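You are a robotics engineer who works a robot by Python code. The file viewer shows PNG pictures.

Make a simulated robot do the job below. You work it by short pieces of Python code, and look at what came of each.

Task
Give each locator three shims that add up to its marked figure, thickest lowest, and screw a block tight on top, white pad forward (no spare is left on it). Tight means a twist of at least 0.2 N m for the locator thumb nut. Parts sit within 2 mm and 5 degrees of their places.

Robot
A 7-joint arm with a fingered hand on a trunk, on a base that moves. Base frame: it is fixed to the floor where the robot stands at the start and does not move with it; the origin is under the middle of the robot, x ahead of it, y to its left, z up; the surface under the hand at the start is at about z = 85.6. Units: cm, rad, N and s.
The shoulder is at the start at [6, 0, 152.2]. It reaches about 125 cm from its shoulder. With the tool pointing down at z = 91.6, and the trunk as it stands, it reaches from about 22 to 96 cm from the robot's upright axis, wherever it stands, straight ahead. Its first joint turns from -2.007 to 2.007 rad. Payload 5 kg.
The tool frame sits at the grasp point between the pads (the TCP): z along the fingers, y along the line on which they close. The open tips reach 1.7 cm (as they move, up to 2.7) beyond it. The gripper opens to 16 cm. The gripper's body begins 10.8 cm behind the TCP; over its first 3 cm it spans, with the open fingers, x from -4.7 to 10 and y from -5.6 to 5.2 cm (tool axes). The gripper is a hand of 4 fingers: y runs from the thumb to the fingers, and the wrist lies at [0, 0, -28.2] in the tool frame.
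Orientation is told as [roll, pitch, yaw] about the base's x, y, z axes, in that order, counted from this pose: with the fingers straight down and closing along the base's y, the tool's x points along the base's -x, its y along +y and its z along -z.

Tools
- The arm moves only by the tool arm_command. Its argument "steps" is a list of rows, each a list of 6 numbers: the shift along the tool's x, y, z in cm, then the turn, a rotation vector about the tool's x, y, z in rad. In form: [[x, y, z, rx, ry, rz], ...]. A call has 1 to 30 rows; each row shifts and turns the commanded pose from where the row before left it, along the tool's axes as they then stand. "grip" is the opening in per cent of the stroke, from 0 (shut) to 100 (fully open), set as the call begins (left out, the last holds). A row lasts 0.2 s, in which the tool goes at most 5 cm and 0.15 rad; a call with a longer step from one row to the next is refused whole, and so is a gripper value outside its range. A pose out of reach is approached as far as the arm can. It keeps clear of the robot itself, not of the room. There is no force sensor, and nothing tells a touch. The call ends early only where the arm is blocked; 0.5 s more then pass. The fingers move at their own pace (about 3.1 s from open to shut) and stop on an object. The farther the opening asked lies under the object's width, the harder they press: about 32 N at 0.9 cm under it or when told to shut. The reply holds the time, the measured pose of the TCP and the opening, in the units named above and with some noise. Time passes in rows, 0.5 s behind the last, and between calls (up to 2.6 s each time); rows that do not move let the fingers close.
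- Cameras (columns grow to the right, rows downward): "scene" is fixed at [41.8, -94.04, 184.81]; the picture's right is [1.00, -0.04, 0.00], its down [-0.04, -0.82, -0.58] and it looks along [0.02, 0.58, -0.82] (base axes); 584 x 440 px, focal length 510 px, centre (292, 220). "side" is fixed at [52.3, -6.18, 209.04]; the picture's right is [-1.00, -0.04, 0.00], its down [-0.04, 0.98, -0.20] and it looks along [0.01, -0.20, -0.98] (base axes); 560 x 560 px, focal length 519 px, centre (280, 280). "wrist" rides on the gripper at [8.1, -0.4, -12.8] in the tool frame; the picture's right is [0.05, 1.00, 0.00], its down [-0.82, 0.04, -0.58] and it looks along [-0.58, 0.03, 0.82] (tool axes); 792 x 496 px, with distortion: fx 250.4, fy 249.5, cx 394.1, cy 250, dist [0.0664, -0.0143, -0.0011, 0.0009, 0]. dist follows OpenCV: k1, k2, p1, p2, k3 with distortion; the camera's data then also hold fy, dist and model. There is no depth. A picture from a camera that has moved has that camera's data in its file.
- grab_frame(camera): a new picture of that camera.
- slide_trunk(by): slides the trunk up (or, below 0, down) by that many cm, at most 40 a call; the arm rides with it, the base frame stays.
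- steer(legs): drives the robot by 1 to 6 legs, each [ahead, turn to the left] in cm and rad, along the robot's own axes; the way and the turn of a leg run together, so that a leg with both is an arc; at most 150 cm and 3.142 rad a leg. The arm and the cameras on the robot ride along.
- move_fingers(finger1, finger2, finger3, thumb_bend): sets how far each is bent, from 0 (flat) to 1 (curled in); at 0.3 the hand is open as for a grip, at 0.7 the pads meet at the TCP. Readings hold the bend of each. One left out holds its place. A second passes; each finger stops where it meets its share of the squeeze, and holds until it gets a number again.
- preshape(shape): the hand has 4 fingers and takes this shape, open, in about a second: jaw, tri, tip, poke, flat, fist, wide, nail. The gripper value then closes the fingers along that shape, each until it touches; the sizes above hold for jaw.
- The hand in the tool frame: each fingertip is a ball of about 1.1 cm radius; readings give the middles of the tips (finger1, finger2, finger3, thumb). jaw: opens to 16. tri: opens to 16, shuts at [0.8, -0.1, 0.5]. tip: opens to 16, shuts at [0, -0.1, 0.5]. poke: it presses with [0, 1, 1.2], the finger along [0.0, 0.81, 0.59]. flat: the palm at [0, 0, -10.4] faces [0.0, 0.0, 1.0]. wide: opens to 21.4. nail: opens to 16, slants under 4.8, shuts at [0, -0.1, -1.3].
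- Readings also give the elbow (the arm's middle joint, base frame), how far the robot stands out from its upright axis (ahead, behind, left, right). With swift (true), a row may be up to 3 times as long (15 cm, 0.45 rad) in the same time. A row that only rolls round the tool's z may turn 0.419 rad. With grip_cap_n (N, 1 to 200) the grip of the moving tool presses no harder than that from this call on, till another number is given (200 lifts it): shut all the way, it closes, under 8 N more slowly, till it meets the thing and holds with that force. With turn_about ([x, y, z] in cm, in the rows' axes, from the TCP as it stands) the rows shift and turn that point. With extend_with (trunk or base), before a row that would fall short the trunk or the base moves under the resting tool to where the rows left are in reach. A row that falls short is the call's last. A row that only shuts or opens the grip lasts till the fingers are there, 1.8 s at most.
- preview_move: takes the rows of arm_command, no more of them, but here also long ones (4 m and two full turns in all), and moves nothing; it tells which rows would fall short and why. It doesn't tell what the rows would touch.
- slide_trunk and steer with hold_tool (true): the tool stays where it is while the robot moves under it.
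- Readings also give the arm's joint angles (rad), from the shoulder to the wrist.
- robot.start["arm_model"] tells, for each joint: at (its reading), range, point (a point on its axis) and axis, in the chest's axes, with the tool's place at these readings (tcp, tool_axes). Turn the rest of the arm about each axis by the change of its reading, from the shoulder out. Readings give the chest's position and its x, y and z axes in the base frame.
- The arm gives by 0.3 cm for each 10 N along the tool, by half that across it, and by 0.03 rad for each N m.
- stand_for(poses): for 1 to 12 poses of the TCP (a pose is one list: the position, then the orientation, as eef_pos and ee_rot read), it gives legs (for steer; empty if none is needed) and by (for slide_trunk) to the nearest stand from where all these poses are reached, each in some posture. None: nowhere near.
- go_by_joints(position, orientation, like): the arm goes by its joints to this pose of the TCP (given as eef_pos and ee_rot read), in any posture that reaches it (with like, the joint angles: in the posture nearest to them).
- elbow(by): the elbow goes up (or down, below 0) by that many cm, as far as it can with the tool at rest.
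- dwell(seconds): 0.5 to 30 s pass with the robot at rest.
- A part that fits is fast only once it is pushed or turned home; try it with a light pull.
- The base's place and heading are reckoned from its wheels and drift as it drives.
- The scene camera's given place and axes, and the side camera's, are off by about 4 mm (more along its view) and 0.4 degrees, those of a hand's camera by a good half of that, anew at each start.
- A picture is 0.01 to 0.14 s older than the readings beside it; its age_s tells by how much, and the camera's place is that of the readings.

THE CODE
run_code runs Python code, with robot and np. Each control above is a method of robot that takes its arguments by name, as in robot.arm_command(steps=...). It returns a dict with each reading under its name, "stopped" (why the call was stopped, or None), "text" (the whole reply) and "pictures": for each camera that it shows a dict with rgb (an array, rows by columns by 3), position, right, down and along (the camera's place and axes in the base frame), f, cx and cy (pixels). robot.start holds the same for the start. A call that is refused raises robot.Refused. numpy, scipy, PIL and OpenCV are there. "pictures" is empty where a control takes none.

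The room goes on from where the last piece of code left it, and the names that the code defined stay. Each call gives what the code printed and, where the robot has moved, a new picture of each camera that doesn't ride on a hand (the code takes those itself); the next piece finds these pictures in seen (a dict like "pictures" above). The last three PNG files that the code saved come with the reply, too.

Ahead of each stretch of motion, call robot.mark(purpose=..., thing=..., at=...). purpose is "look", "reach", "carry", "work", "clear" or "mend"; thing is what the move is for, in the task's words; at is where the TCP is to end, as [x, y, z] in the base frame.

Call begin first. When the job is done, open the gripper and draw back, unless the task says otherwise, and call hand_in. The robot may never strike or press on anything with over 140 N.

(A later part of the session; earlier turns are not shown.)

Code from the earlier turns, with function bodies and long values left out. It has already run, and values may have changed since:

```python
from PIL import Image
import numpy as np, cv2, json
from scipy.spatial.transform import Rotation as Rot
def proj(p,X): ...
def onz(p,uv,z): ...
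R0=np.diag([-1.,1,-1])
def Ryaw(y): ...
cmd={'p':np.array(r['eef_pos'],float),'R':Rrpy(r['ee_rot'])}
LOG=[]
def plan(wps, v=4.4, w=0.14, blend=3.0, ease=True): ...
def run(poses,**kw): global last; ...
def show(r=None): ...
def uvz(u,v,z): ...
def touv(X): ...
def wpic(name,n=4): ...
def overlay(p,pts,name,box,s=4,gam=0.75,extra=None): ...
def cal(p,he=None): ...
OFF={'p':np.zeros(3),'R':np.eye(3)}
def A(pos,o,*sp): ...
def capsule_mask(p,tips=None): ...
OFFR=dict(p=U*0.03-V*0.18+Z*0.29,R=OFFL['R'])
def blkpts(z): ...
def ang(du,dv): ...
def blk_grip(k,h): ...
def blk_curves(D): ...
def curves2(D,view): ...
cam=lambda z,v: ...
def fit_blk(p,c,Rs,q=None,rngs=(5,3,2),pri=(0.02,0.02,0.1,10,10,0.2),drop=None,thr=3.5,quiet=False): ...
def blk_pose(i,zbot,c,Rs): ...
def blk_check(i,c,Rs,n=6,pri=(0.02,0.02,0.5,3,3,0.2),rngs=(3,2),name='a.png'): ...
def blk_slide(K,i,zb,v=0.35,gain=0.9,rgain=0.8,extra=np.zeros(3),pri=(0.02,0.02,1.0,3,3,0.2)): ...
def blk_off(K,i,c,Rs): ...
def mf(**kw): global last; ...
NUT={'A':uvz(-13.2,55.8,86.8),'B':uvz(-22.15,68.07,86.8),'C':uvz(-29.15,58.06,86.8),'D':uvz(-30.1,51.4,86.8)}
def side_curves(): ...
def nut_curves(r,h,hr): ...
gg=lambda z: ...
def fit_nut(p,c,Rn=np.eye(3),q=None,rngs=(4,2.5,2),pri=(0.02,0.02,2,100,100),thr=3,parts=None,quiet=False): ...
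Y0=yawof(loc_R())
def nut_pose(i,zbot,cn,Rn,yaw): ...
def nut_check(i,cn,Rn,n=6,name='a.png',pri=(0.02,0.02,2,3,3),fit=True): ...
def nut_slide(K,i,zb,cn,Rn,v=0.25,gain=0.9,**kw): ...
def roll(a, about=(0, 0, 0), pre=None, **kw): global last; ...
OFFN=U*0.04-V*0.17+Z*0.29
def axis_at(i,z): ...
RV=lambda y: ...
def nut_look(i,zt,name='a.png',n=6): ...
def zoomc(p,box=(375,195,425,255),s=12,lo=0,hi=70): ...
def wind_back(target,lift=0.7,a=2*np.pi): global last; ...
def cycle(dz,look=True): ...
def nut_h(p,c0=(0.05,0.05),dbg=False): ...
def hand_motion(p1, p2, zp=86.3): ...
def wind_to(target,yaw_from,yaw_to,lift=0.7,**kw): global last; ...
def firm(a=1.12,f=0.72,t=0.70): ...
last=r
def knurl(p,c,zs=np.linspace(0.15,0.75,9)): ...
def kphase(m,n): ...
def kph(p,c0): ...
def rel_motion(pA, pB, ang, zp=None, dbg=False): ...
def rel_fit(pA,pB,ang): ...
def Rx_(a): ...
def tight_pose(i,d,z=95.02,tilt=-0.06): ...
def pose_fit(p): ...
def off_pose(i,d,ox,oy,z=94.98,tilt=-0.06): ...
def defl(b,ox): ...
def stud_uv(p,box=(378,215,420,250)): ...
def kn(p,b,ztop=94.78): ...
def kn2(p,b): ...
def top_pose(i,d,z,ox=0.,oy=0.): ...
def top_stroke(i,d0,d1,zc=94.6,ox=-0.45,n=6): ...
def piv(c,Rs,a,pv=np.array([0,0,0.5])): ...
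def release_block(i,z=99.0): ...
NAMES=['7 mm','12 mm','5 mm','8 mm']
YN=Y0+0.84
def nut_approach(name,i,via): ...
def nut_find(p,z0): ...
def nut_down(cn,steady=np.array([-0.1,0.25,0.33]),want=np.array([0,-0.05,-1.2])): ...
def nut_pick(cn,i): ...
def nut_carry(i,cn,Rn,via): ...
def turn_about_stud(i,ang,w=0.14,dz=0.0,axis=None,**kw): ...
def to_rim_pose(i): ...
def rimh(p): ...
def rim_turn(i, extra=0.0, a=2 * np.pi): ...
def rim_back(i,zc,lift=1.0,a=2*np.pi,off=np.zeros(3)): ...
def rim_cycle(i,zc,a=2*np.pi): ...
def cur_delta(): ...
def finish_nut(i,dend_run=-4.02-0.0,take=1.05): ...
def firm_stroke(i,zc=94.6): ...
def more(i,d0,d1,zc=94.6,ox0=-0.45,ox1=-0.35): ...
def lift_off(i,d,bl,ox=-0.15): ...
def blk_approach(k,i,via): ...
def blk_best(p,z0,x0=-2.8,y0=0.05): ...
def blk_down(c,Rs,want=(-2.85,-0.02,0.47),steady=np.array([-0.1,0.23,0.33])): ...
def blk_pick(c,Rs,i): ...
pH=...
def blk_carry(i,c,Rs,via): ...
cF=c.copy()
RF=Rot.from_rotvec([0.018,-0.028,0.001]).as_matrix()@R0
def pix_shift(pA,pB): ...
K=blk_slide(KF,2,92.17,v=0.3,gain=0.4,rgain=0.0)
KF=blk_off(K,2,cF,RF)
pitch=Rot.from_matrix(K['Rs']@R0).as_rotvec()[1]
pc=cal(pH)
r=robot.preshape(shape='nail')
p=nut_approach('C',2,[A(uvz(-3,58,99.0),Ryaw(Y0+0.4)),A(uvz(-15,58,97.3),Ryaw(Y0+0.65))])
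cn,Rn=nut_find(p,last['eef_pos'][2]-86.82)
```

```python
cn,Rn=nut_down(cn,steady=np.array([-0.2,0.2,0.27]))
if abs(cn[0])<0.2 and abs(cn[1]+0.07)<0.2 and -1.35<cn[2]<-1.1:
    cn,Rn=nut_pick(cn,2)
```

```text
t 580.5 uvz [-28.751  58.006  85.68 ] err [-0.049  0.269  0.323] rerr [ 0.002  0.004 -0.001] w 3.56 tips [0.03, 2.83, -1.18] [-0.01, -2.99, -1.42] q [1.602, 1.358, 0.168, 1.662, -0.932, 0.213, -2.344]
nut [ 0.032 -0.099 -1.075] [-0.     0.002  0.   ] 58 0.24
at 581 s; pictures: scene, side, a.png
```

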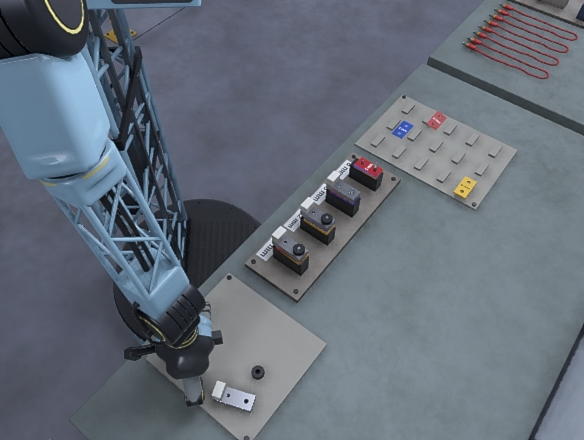

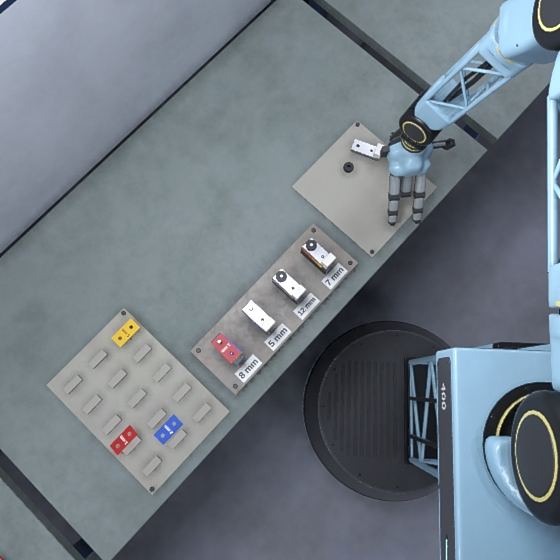

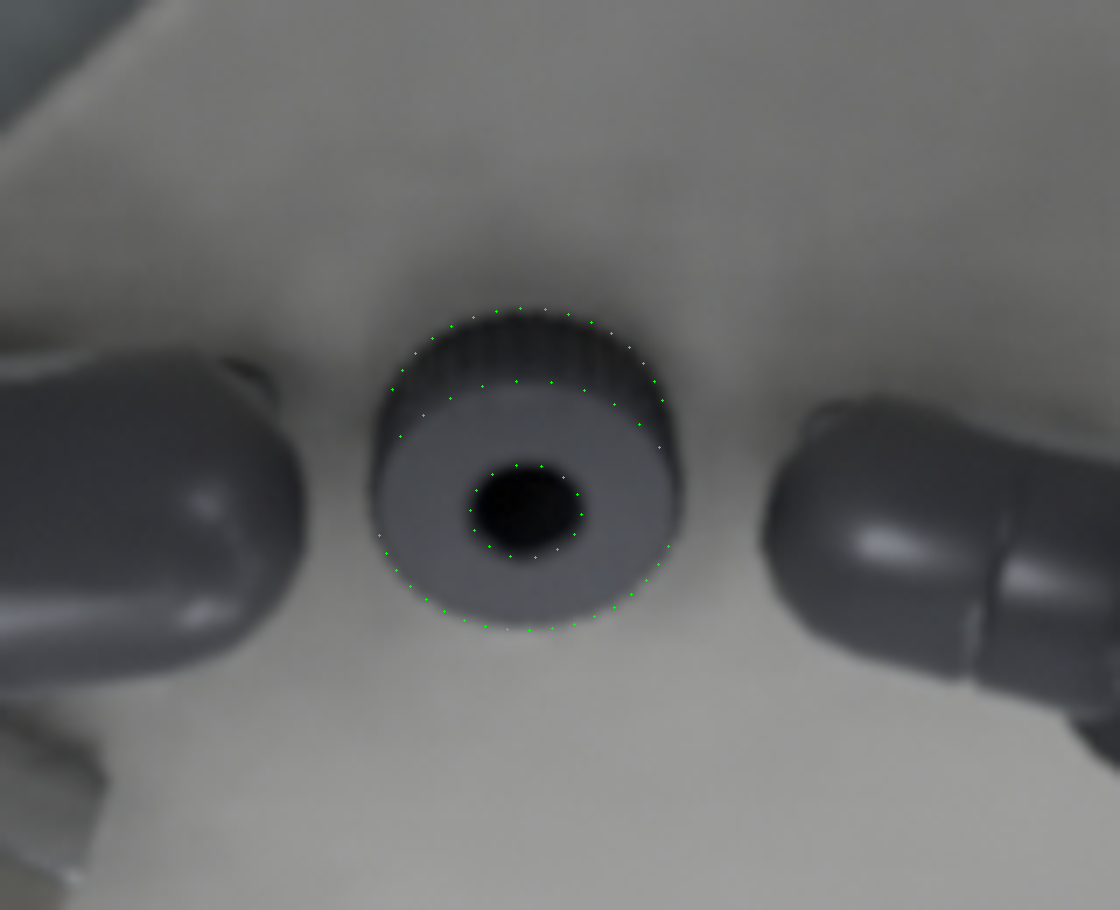

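```python
run([(cmd['p']+np.array([0,0,-0.16]),cmd['R'])]); show(last)
cn,Rn=nut_pick(np.array([0.0,0,0]),2)
```

```text
t 581.2 uvz [-28.644  57.994  85.62 ] err [0.011 0.359 0.423] rerr [ 0.002  0.004 -0.001] w 3.56 tips [0.03, 2.83, -1.18] [-0.01, -2.99, -1.42] q [1.6, 1.361, 0.164, 1.662, -0.934, 0.208, -2.342]
t 583.1 uvz [-28.686  57.728  85.7  ] err [-0.219  0.499  0.503] rerr [0.016 0.006 0.   ] w 2.0 tips [-0.04, 1.96, -1.18] [-0.06, -2.5, -1.35] q [1.614, 1.363, 0.182, 1.658, -0.932, 0.23, -2.356]
t 584.4 uvz [-28.738  57.929  87.51 ] err [-0.099  0.329  0.313] rerr [ 0.003  0.006 -0.002] w 2.0 tips [-0.04, 1.96, -1.18] [-0.06, -2.5, -1.35] q [1.6, 1.319, 0.166, 1.696, -0.913, 0.213, -2.358]
t 585.3 uvz [-28.745  57.936  87.53 ] err [-0.099  0.319  0.333] rerr [ 0.003  0.005 -0.001] w 12.42 tips [-0.04, 1.96, -1.18] [-0.06, -2.5, -1.35] q [1.602, 1.319, 0.168, 1.696, -0.911, 0.213, -2.358]
nut [-0.039 -0.211 -1.245] [-0.003  0.04   0.   ] 48 0.2
[[2.93, 10.98, -0.29], [-0.04, 1.96, -1.18], [-2.98, 10.84, -0.27], [-0.06, -2.5, -1.35]]
at 585 s; pictures: scene, side, a.png
```

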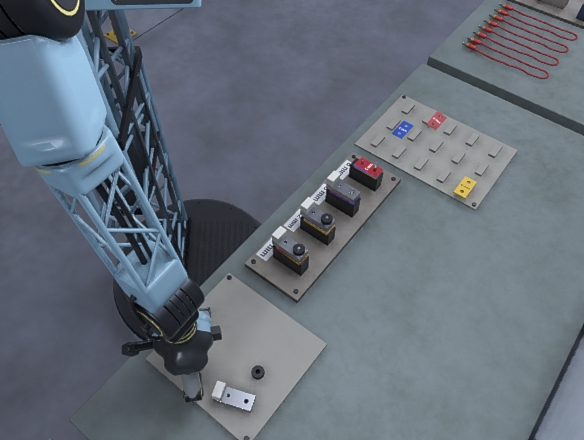

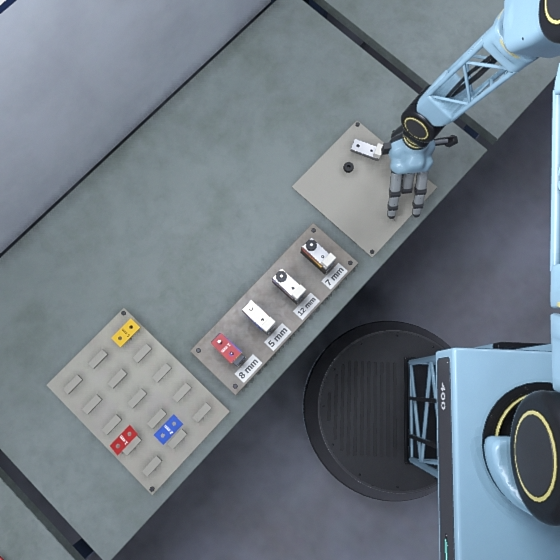

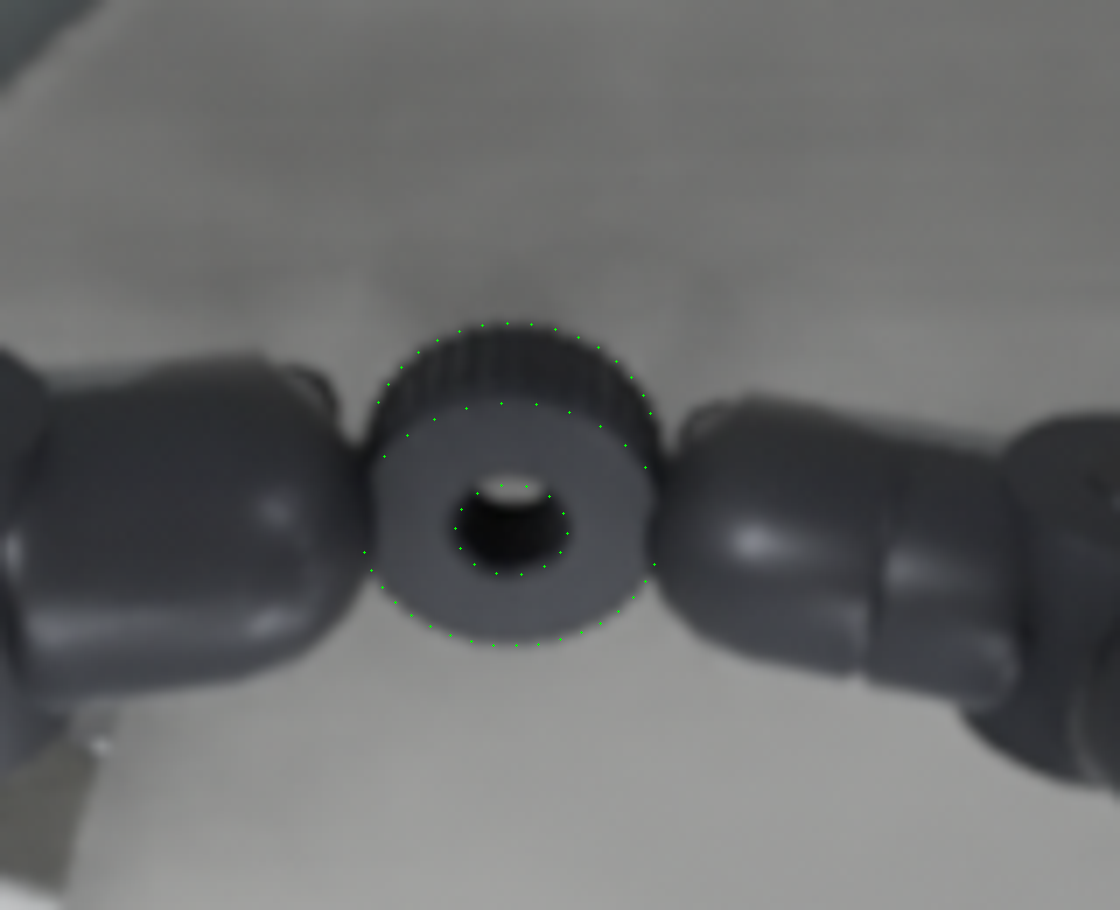

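```python
K,Rn=nut_carry(2,cn,Rn,[A(uvz(-26,58.3,92.5),Ryaw(YN)),A(uvz(-14,59.5,97.5),Ryaw(YN))])
```

```text
t 589.2 uvz [21.596 60.014 95.49 ] err [-0.111  0.114  0.426] rerr [0.003 0.002 0.003] w 12.61 tips [-0.04, 1.96, -1.18] [-0.06, -2.5, -1.35] q [0.476, 1.119, -0.037, 2.135, -0.361, -0.136, -1.836]
cam 45 0.09 off [ 0.109 -0.232  0.466] | nut bottom z 95.57 off [-0.07   0.061] tilt [-0.001  0.005]
[0.13, 0.71, 0.14, 0.54] [[3.03, 11.23, -0.5], [-0.04, 1.96, -1.18], [-3.02, 11.04, -0.37], [-0.06, -2.5, -1.35]]
at 589 s; pictures: scene, side, a.png
```

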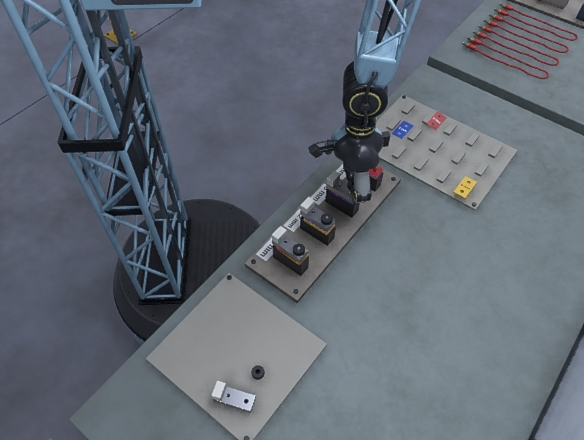

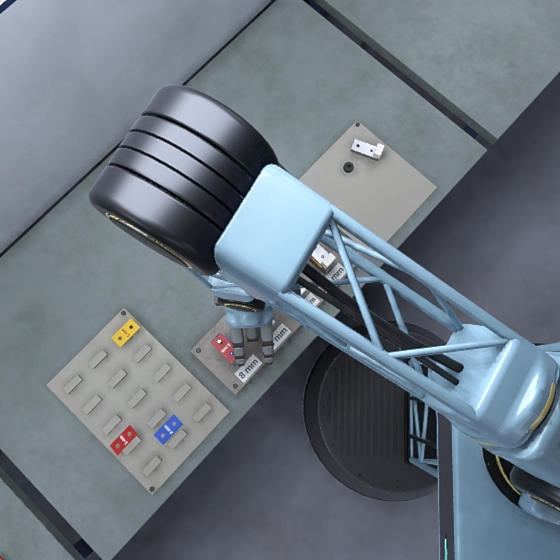

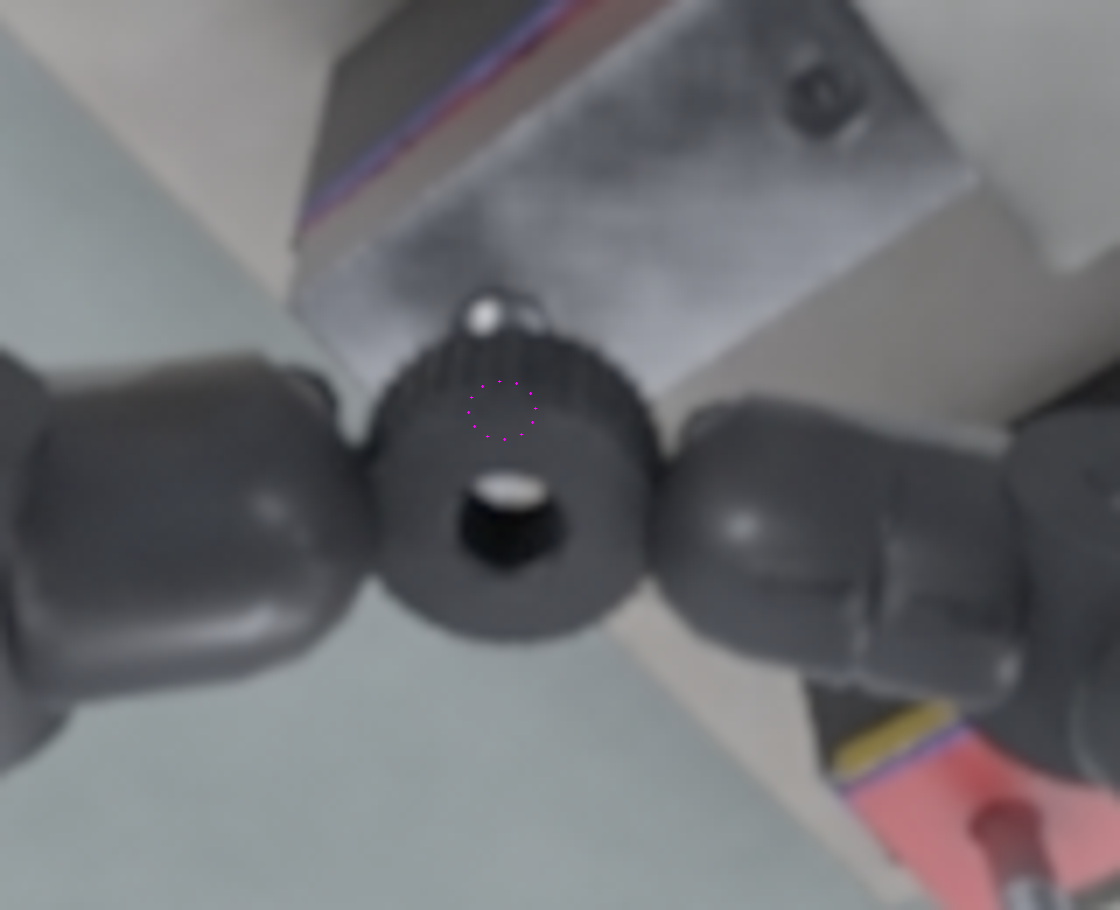

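```python
K=nut_slide(K,2,94.55,cn,Rn,v=0.25,gain=0.75)
```

```text
t 590.7 uvz [21.641 60.16  94.53 ] err [0.028 0.123 0.491] rerr [0.005 0.002 0.003] w 12.61 tips [-0.04, 1.96, -1.18] [-0.06, -2.5, -1.35] q [0.476, 1.14, -0.038, 2.119, -0.365, -0.141, -1.833]
nut [-0.056 -0.214 -1.217] [0.009 0.07  0.   ] 47 0.24
  by this fit: bottom z 94.52 off [-0.048 -0.094]
cam 37 0.08 off [ 0.178 -0.109  0.459] | nut bottom z 94.54 off [-0.086 -0.108] tilt [-0.003  0.006]
at 591 s; pictures: scene, side, a.png
```

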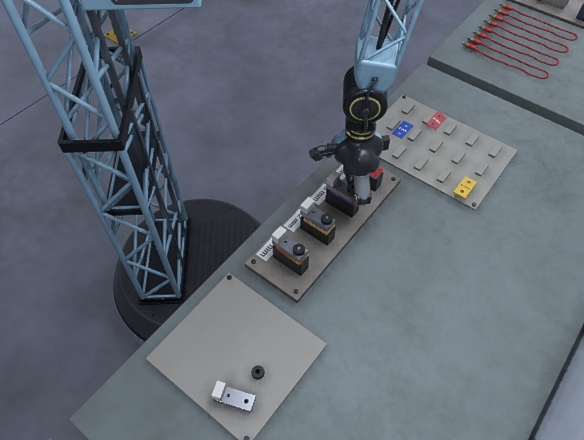

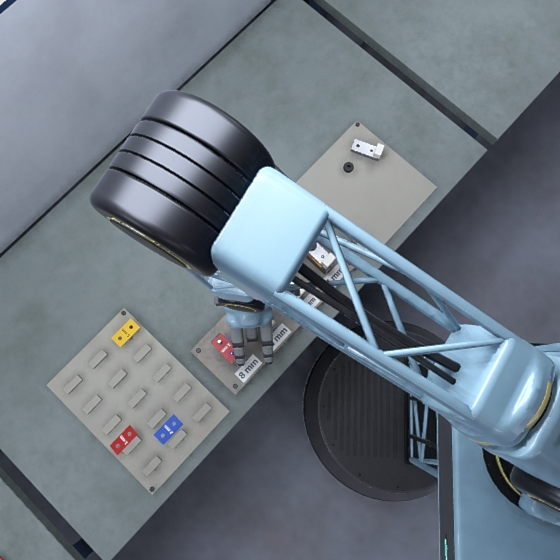

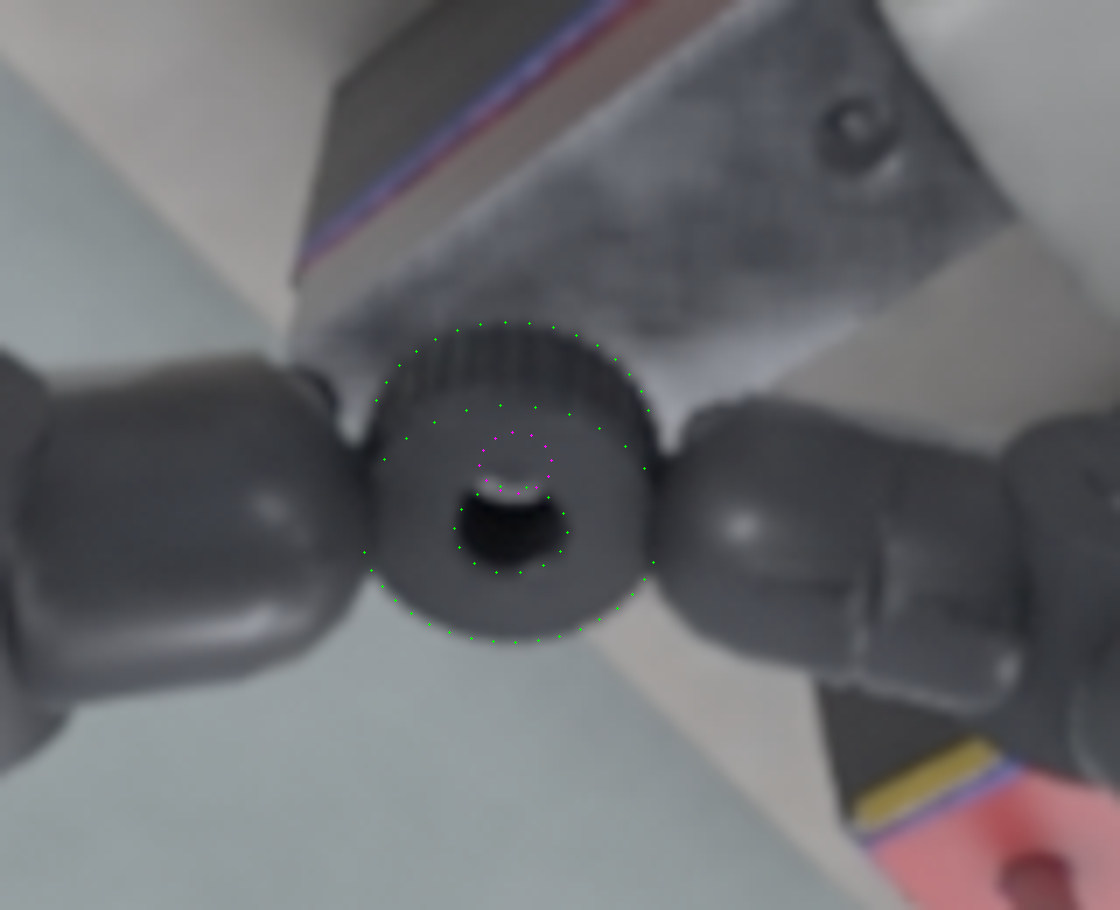

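```python
def nut_seat(K,i,cn,Rn,gain=0.7,zb=93.97):
    ds=np.array(K['ds']); print(ds)
    d=np.array([ds[0],ds[1],0])*gain; dz=zb-K['hb'][2]
    p0=cmd['p'].copy()
    ps=[(p0+d+np.array([0,0,dz*s]),cmd['R']) for s in (0.2,0.55,0.85,1.0)]
    run(ps,grip_cap_n=200); show(last); print(last['bend'],last['fingertips'])
    return nut_check(i,cn,Rn)
print(K['ds'],touv(np.array(K['ds'])),K['hb'])
K=nut_seat(K,2,cn,Rn)
```

```text
[-0.138  0.004  0.   ] [-0.086 -0.108  0.   ] [ 59.882 -22.633  94.543]
[-0.138  0.004  0.   ]
t 591.7 uvz [21.69 60.   94.06] err [0.035 0.26  0.594] rerr [ 0.004 -0.001  0.002] w 13.85 tips [-0.04, 1.96, -1.18] [0.02, -2.36, -1.55] q [0.471, 1.15, -0.044, 2.114, -0.365, -0.148, -1.831]
[0.0, 0.71, 0.0, 0.54] [[3.07, 12.62, -1.59], [-0.04, 1.96, -1.18], [-2.95, 12.54, -1.72], [0.02, -2.36, -1.55]]
nut [-0.055 -0.165 -1.225] [0.025 0.063 0.   ] 41 0.24
  by this fit: bottom z 94.09 off [-0.024  0.007]
cam 47 0.08 off [ 0.189 -0.118  0.597] | nut bottom z 94.11 off [-0.037 -0.023] tilt [-0.001  0.002]
at 592 s; pictures: scene, side, a.png
```

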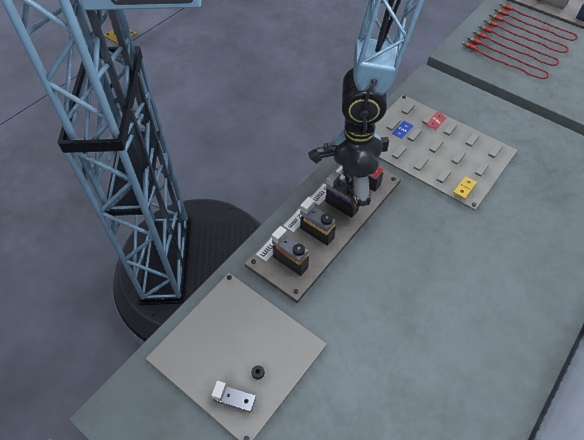

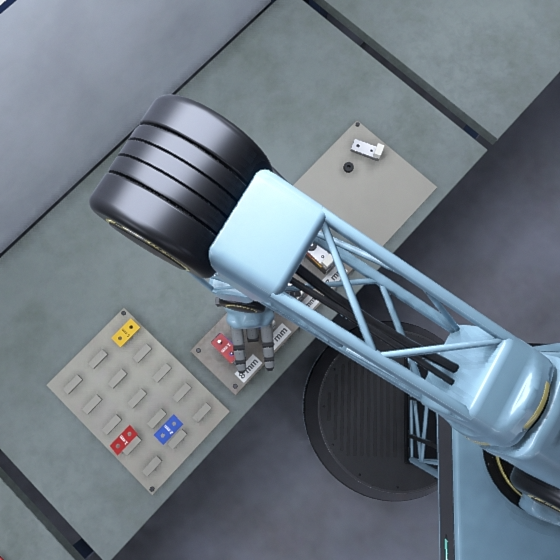

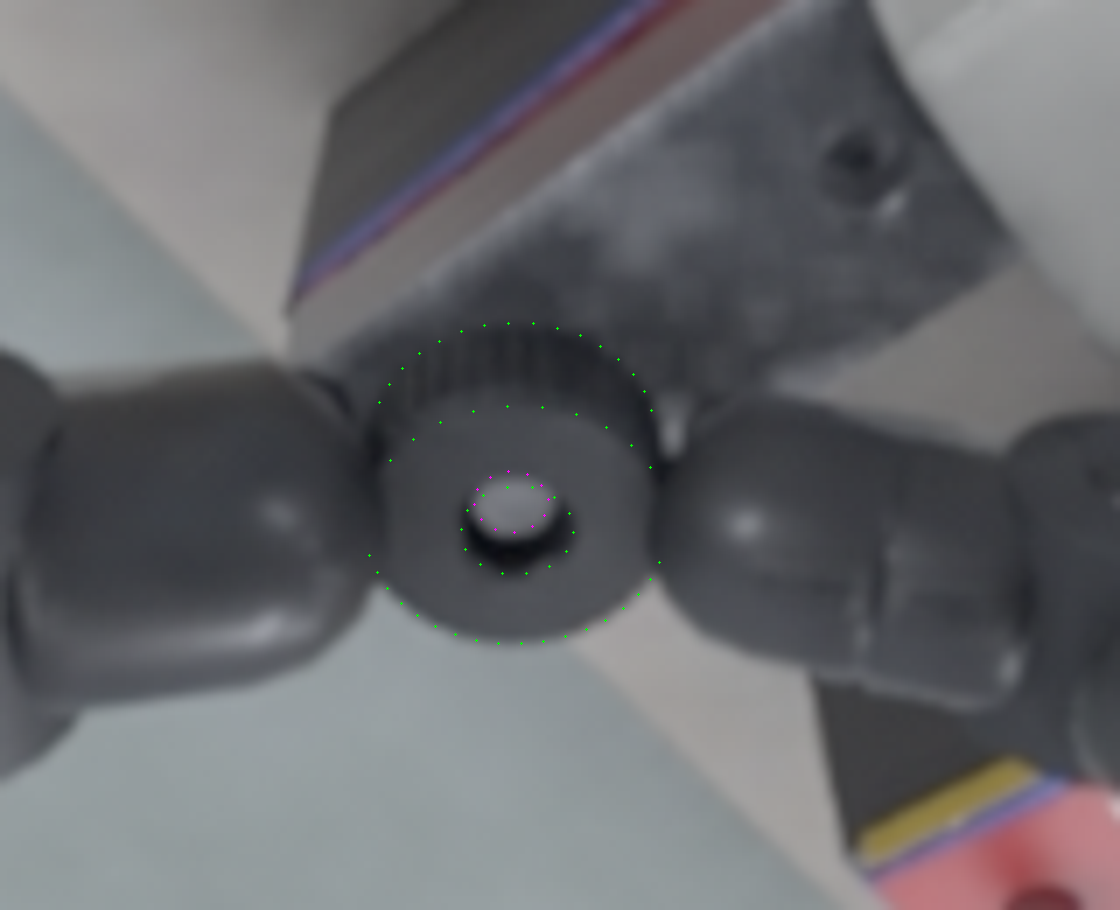

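```python
OFFN0=OFFN.copy()
OFFN=uvz(0.08,-0.12,0.44)
AX=cmd['p']+cmd['R']@np.array([-0.04,-0.18,-0.6]); print(touv(AX),touv(axis_at(2,95)))
AX=0.5*(AX+axis_at(2,95))
robot.mark(purpose="work", thing="thumb nut of the 5 mm locator (start the thread)", at=[float(x) for x in cmd['p']])
turn_about_stud(2,1.68,w=0.14,axis=AX,dz=-0.04)
p=wpic('cur',4); capsule_mask(p)
c_,R_,inf=fit_nut(p,cn,Rn,rngs=(3,2),pri=(0.02,0.02,2,3,3))
overlay(p,inf['uv'],'a.png',(320,170,480,300),7)
print(last['bend'],last['fingertips'])
```

```text
[21.369 60.293 94.067] [21.408 60.284 94.56 ]
t 594.5 uvz [21.592 60.333 93.88 ] err [0.004 0.084 0.454] rerr [-0.     0.003 -0.004] w 13.78 tips [-0.04, 1.96, -1.18] [0.02, -2.36, -1.55] q [0.527, 1.15, 0.035, 2.101, 0.436, -0.131, -0.962]
nut [-0.041 -0.18  -1.18 ] [-0.04 -0.02 -0.  ] 37 0.27
[0.0, 0.71, 0.0, 0.54] [[3.07, 12.62, -1.59], [-0.04, 1.96, -1.18], [-2.95, 12.54, -1.72], [0.02, -2.36, -1.55]]
at 594 s; pictures: scene, side, a.png
```

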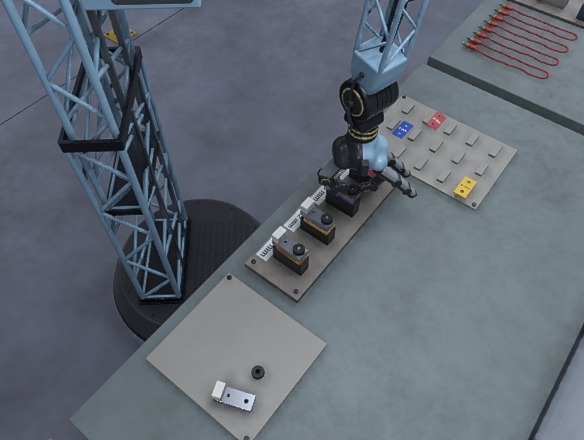

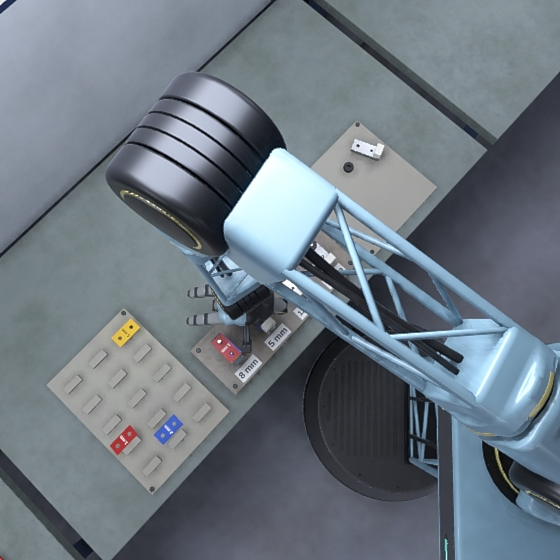

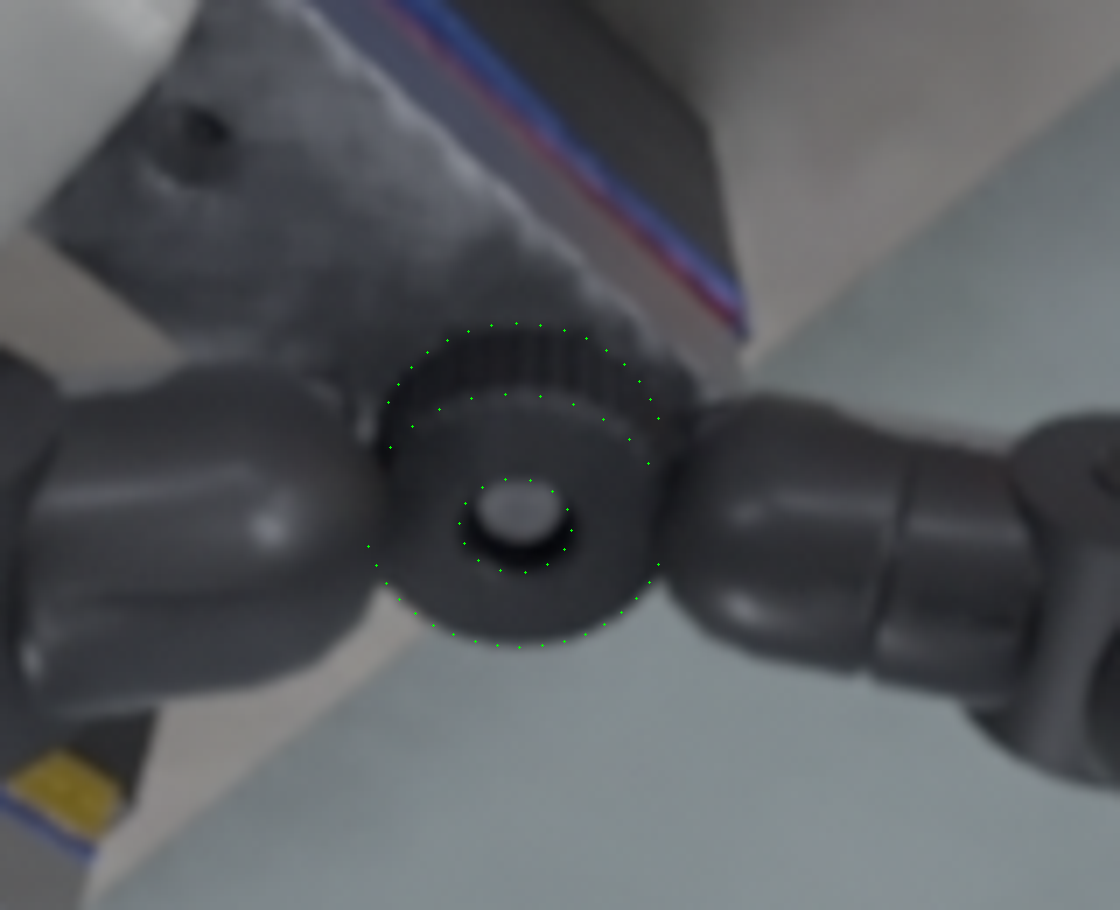

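```python
def to_rim_pose(i):
    tg=(axis_at(i,97.7),OFF['R'].T@Ryaw(Y0-0.84))
    robot.mark(purpose="work", thing="thumb nut of the %s locator (change grip to run it down)"%NAMES[i], at=[float(x) for x in tg[0]])
    run(plan([tg],v=1.0),grip=45); show(last)
    mf(finger1=0,finger3=0,finger2=0.68,thumb_bend=0.686)
    p=wpic('cur',6); b=pose_fit(p); print(b,last['fingertips'])
    return p,b
p,b=to_rim_pose(2)
YS=1.72
rows=[[0,0,0,0,0,-(YS-(Y0-0.84))],[0,0,1.3,0,0,0],[0,0,0,0,0,3.14],[0,0,0,0,0,3.14]]
txt=robot.preview_move(steps=rows)['text']; print(txt)
Image.fromarray(zoomc(p,(330,150,470,280),7,0,160)).save('b.png')
f=last['fingertips']
if txt.startswith('every row') and f[1][2]>0.3 and f[3][2]>0.15:
    robot.mark(purpose="work", thing="thumb nut of the 5 mm locator (run it down)", at=[float(x) for x in axis_at(2,96.7)])
    wind_to(axis_at(2,96.25),Y0-0.84,YS,lift=0.0)
    p1=wpic('cur',5); print(last['fingertips'],last['eef_pos'])
    Image.fromarray(zoomc(p1,(330,150,470,280),7,0,160)).save('a.png')
    nut_h(p1)
```

```text
t 595.9 uvz [21.454 60.109 97.72 ] err [-0.104  0.148  0.46 ] rerr [ 0.001  0.002 -0.002] w 5.69 tips [0.0, 4.06, -0.08] [0.04, -4.59, -0.15] q [0.545, 1.072, 0.037, 2.149, 0.419, -0.08, -0.963]
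t 597.1 uvz [21.452 60.137 97.73 ] err [-0.084  0.128  0.47 ] rerr [ 0.001  0.002 -0.002] w 13.25 tips [0.02, 1.51, 0.75] [0.0, -1.72, 0.34] q [0.545, 1.07, 0.037, 2.149, 0.419, -0.08, -0.963]
(array([21.374, 60.088, 97.745]), np.float64(0.021361841609277746), 82, 0.09788265915830155) [[2.95, 12.59, -1.68], [0.02, 1.51, 0.75], [-2.98, 12.66, -1.57], [0.0, -1.72, 0.34]]
every row is in reach
fingertips at the last pose, as now bent (base frame): [[47.7, -27.5, 98.0], [58.2, -22.8, 95.7], [46.8, -21.5, 98.1], [61.4, -22.3, 96.0]]
t 599.6 uvz [21.584 59.985 96.72 ] err [-0.114  0.328  0.91 ] rerr [ 0.005  0.006 -0.001] w 13.23 tips [-0.02, 1.55, 0.65] [0.0, -1.72, 0.34] q [0.325, 1.112, -0.188, 2.129, -1.115, -0.19, -2.592]
[[2.95, 12.59, -1.68], [-0.02, 1.55, 0.65], [-2.98, 12.66, -1.57], [0.0, -1.72, 0.34]] [59.67, -22.44, 96.72]
stud in tool [ 0.23 -0.05  0.29] 1.62 nut top - stud top 0.259 side -0.03
at 600 s; pictures: scene, side, b.png, a.png
```

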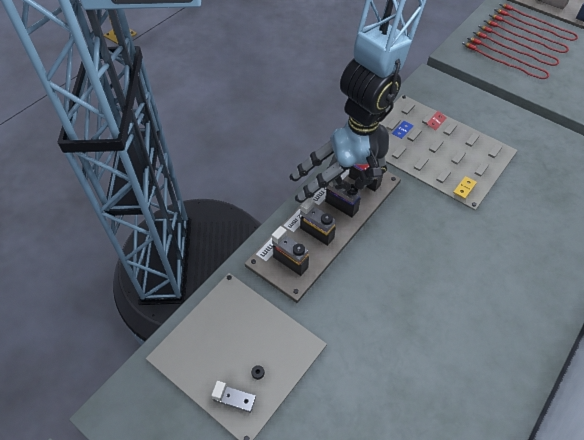

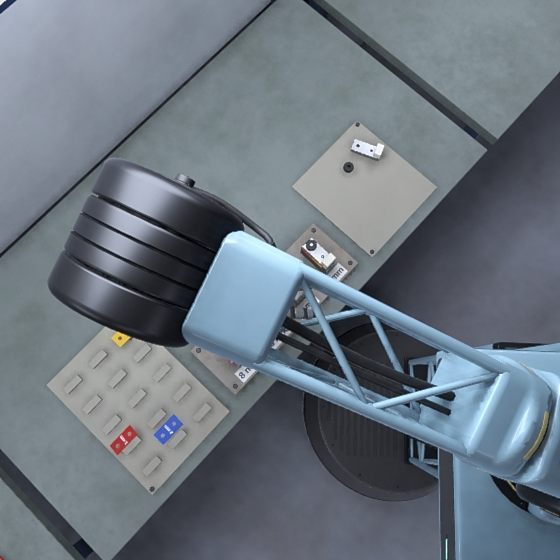

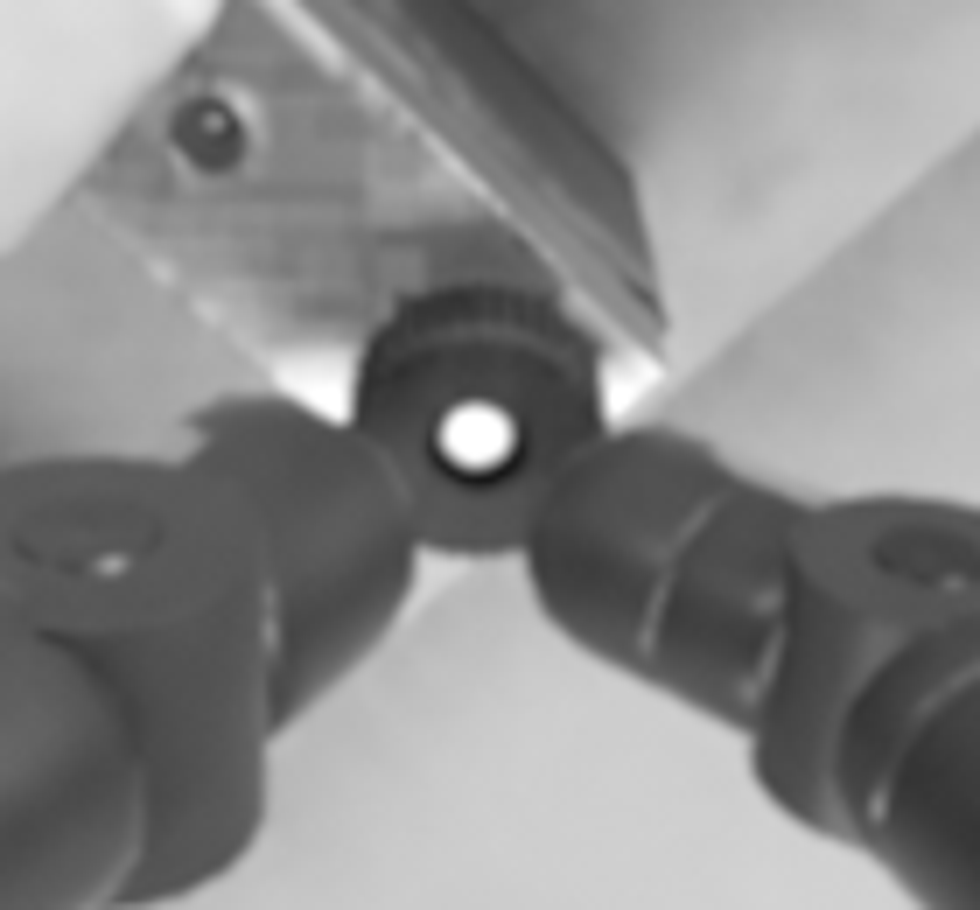

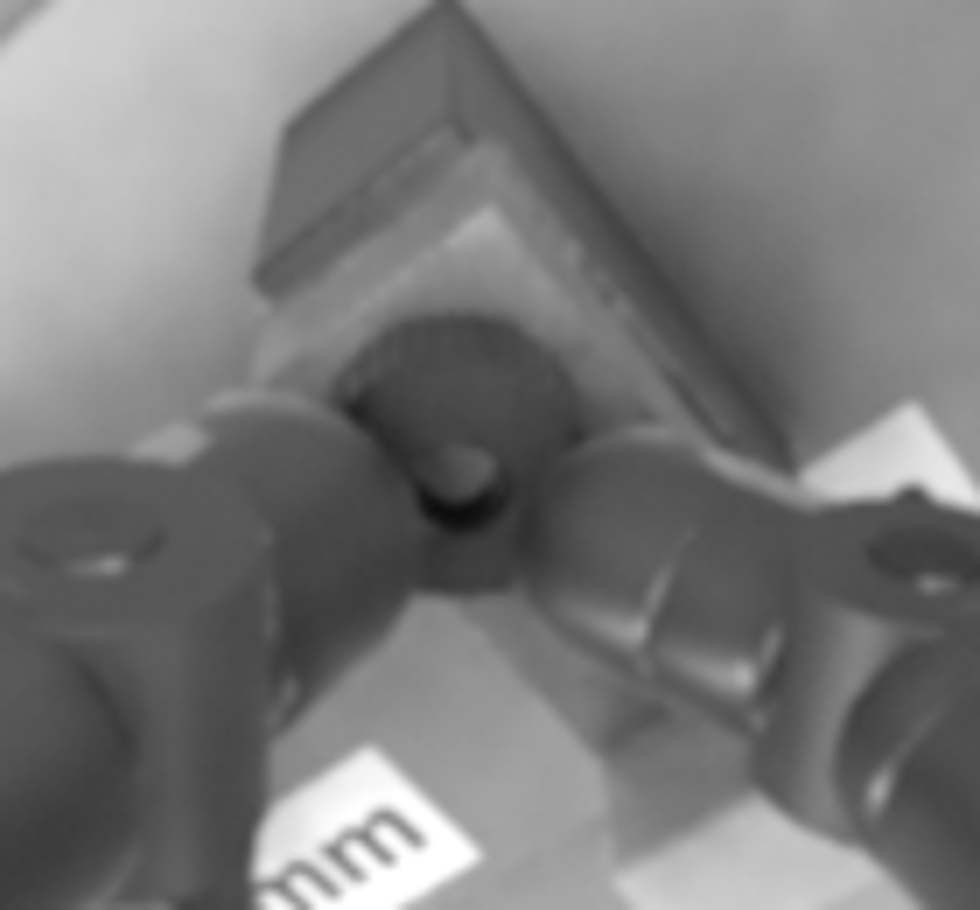

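```python
rim_turn(2,0)
p2=wpic('cur',5); print(last['fingertips'][1::2],last['eef_pos']); SHOTS=[p1,p2]
if abs(last['eef_pos'][2]-96.58)<0.25:
    rim_cycle(2,96.1)
```

```text
t 603.2 uvz [21.442 60.08  96.77 ] err [-0.134  0.158  0.96 ] rerr [-0.001  0.003  0.002] w 13.4 tips [0.01, 1.3, 0.62] [-0.07, -1.78, 0.41] q [1.056, 1.25, 0.562, 2.133, 1.274, -0.562, 0.908]
[[0.01, 1.3, 0.62], [-0.07, -1.78, 0.41]] [59.65, -22.61, 96.77]
t 607.8 uvz [21.536 60.052 96.59 ] err [-0.094  0.248  0.93 ] rerr [ 0.005  0.004 -0.004] w 13.26 tips [-0.03, 1.51, 0.54] [-0.02, -1.74, 0.37] q [0.325, 1.114, -0.192, 2.131, -1.105, -0.195, -2.599]
t 611.6 uvz [21.626 60.173 96.5  ] err [0.056 0.238 0.84 ] rerr [0.002 0.    0.002] w 12.82 tips [0.0, 1.56, 0.54] [-0.04, -1.16, 0.19] q [1.058, 1.248, 0.562, 2.131, 1.271, -0.557, 0.913]
[[0.0, 1.56, 0.54], [-0.04, -1.16, 0.19]] [59.84, -22.53, 96.5]
stud in tool [0.19 0.14 0.27] 1.55 nut top - stud top 0.156 side -0.12
at 612 s; pictures: scene, side, a.png
```

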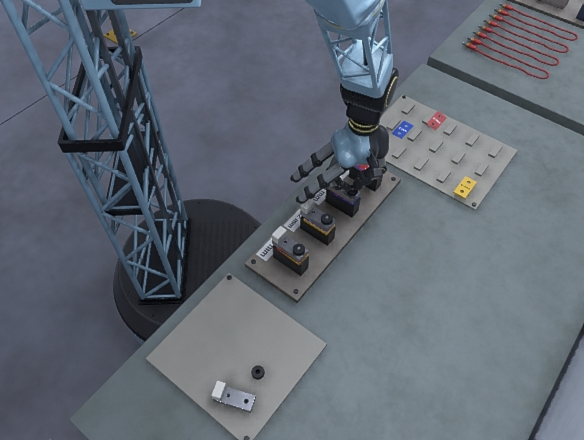

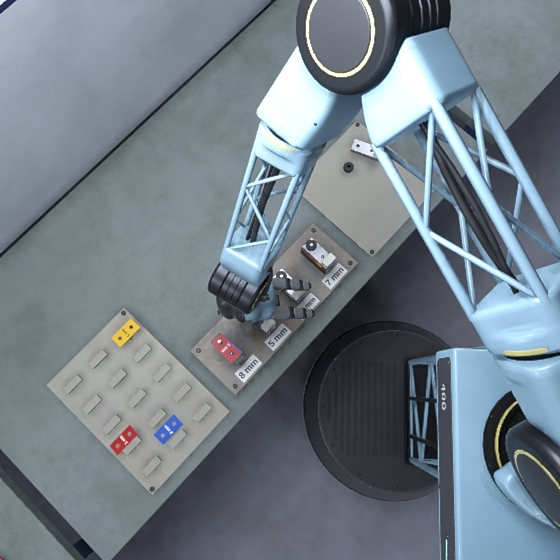

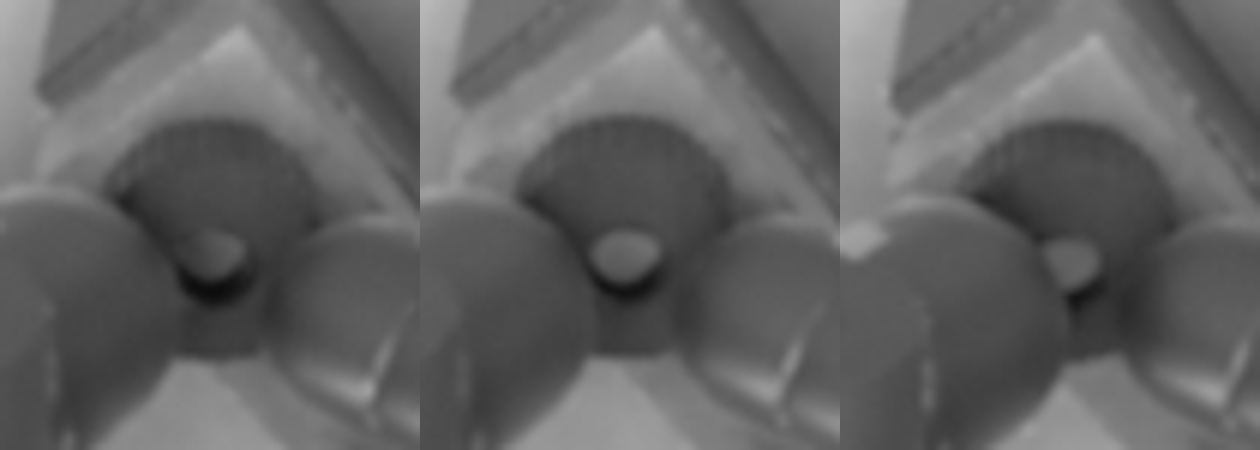

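```python
rim_cycle(2,95.99)
f=last['fingertips']
if f[1][1]<1.9 and f[3][1]>-2.1 and last['eef_pos'][2]>96.15:
    rim_cycle(2,95.88)
```

```text
t 616.1 uvz [21.502 60.042 96.34 ] err [-0.124  0.228  0.79 ] rerr [0.005 0.005 0.   ] w 13.27 tips [0.01, 1.4, 0.59] [0.03, -1.65, 0.32] q [0.335, 1.115, -0.178, 2.129, -1.068, -0.187, -2.646]
t 620.1 uvz [21.569 60.182 96.01 ] err [0.026 0.188 0.46 ] rerr [0.001 0.    0.003] w 14.14 tips [0.0, 1.8, 0.53] [0.02, -2.65, 0.66] q [1.068, 1.265, 0.571, 2.128, 1.257, -0.572, 0.911]
[[0.0, 1.8, 0.53], [0.02, -2.65, 0.66]] [59.81, -22.58, 96.01]
stud in tool [ 0.1  -0.08  0.3 ] 1.11 nut top - stud top -0.033 side 0.00
at 620 s; pictures: scene, side, a.png
```

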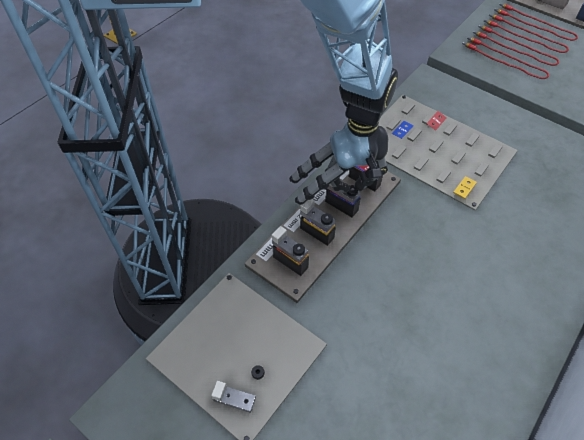

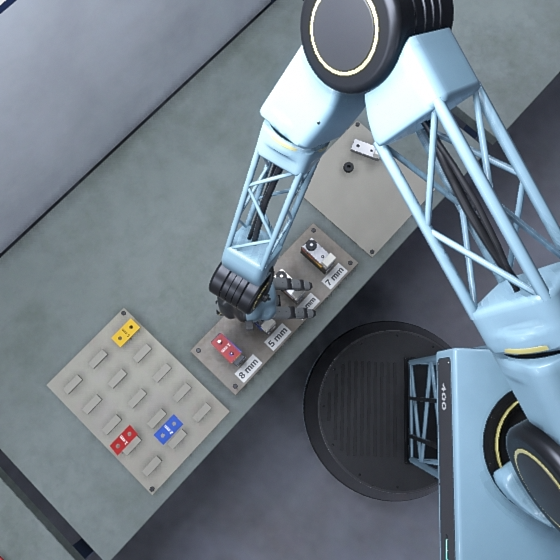

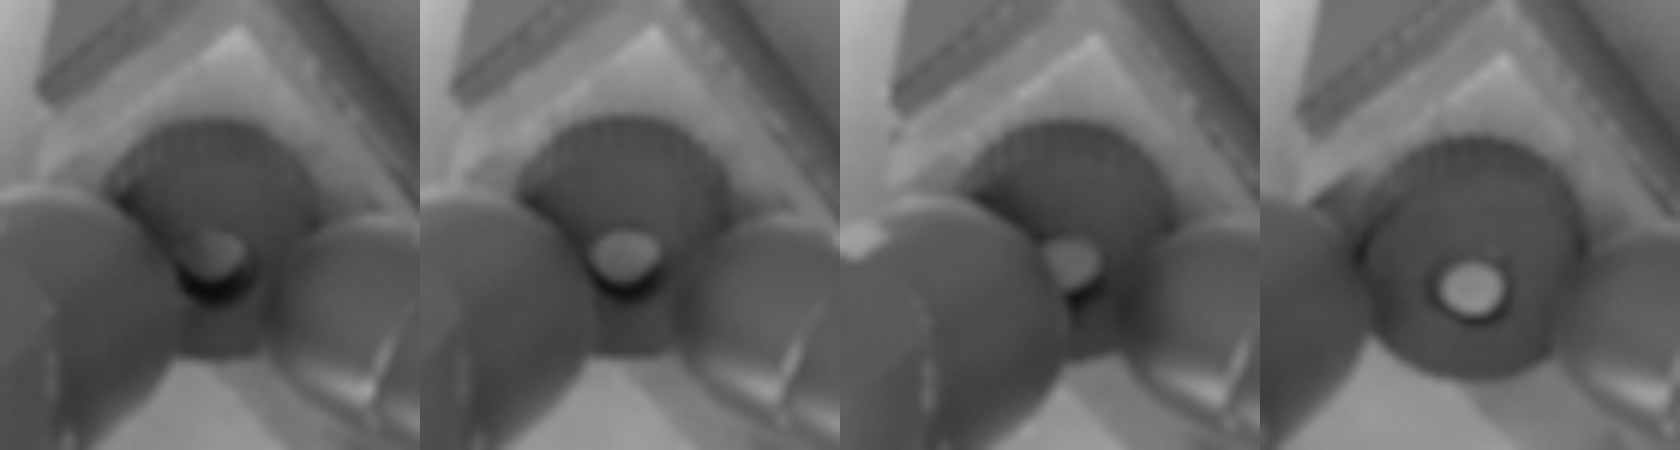

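```python
r=robot.grab_frame(camera='wrist'); print(r['text'][:700])
p=wpic('cur',5)
Image.fromarray(np.clip(p['rgb']*1.5,0,255).astype('uint8')).resize((1584,992),Image.BICUBIC).save('b.png')
for r in LOG[-4:]: print(r['t'],r['bend'],r['fingertips'],r['stopped'])
```

```text
taken
607.8 [0.0, 0.68, 0.0, 0.68] [[2.95, 12.59, -1.68], [-0.03, 1.51, 0.54], [-2.98, 12.66, -1.57], [-0.02, -1.74, 0.37]] None
611.6 [0.0, 0.68, 0.0, 0.69] [[2.95, 12.59, -1.68], [0.0, 1.56, 0.54], [-2.98, 12.66, -1.57], [-0.04, -1.16, 0.19]] None
616.1 [0.0, 0.68, 0.0, 0.68] [[2.95, 12.59, -1.68], [0.01, 1.4, 0.59], [-2.98, 12.66, -1.57], [0.03, -1.65, 0.32]] None
620.1 [0.0, 0.67, 0.0, 0.65] [[2.95, 12.59, -1.68], [0.0, 1.8, 0.53], [-2.98, 12.66, -1.57], [0.02, -2.65, 0.66]] None
at 620 s; pictures: b.png
```

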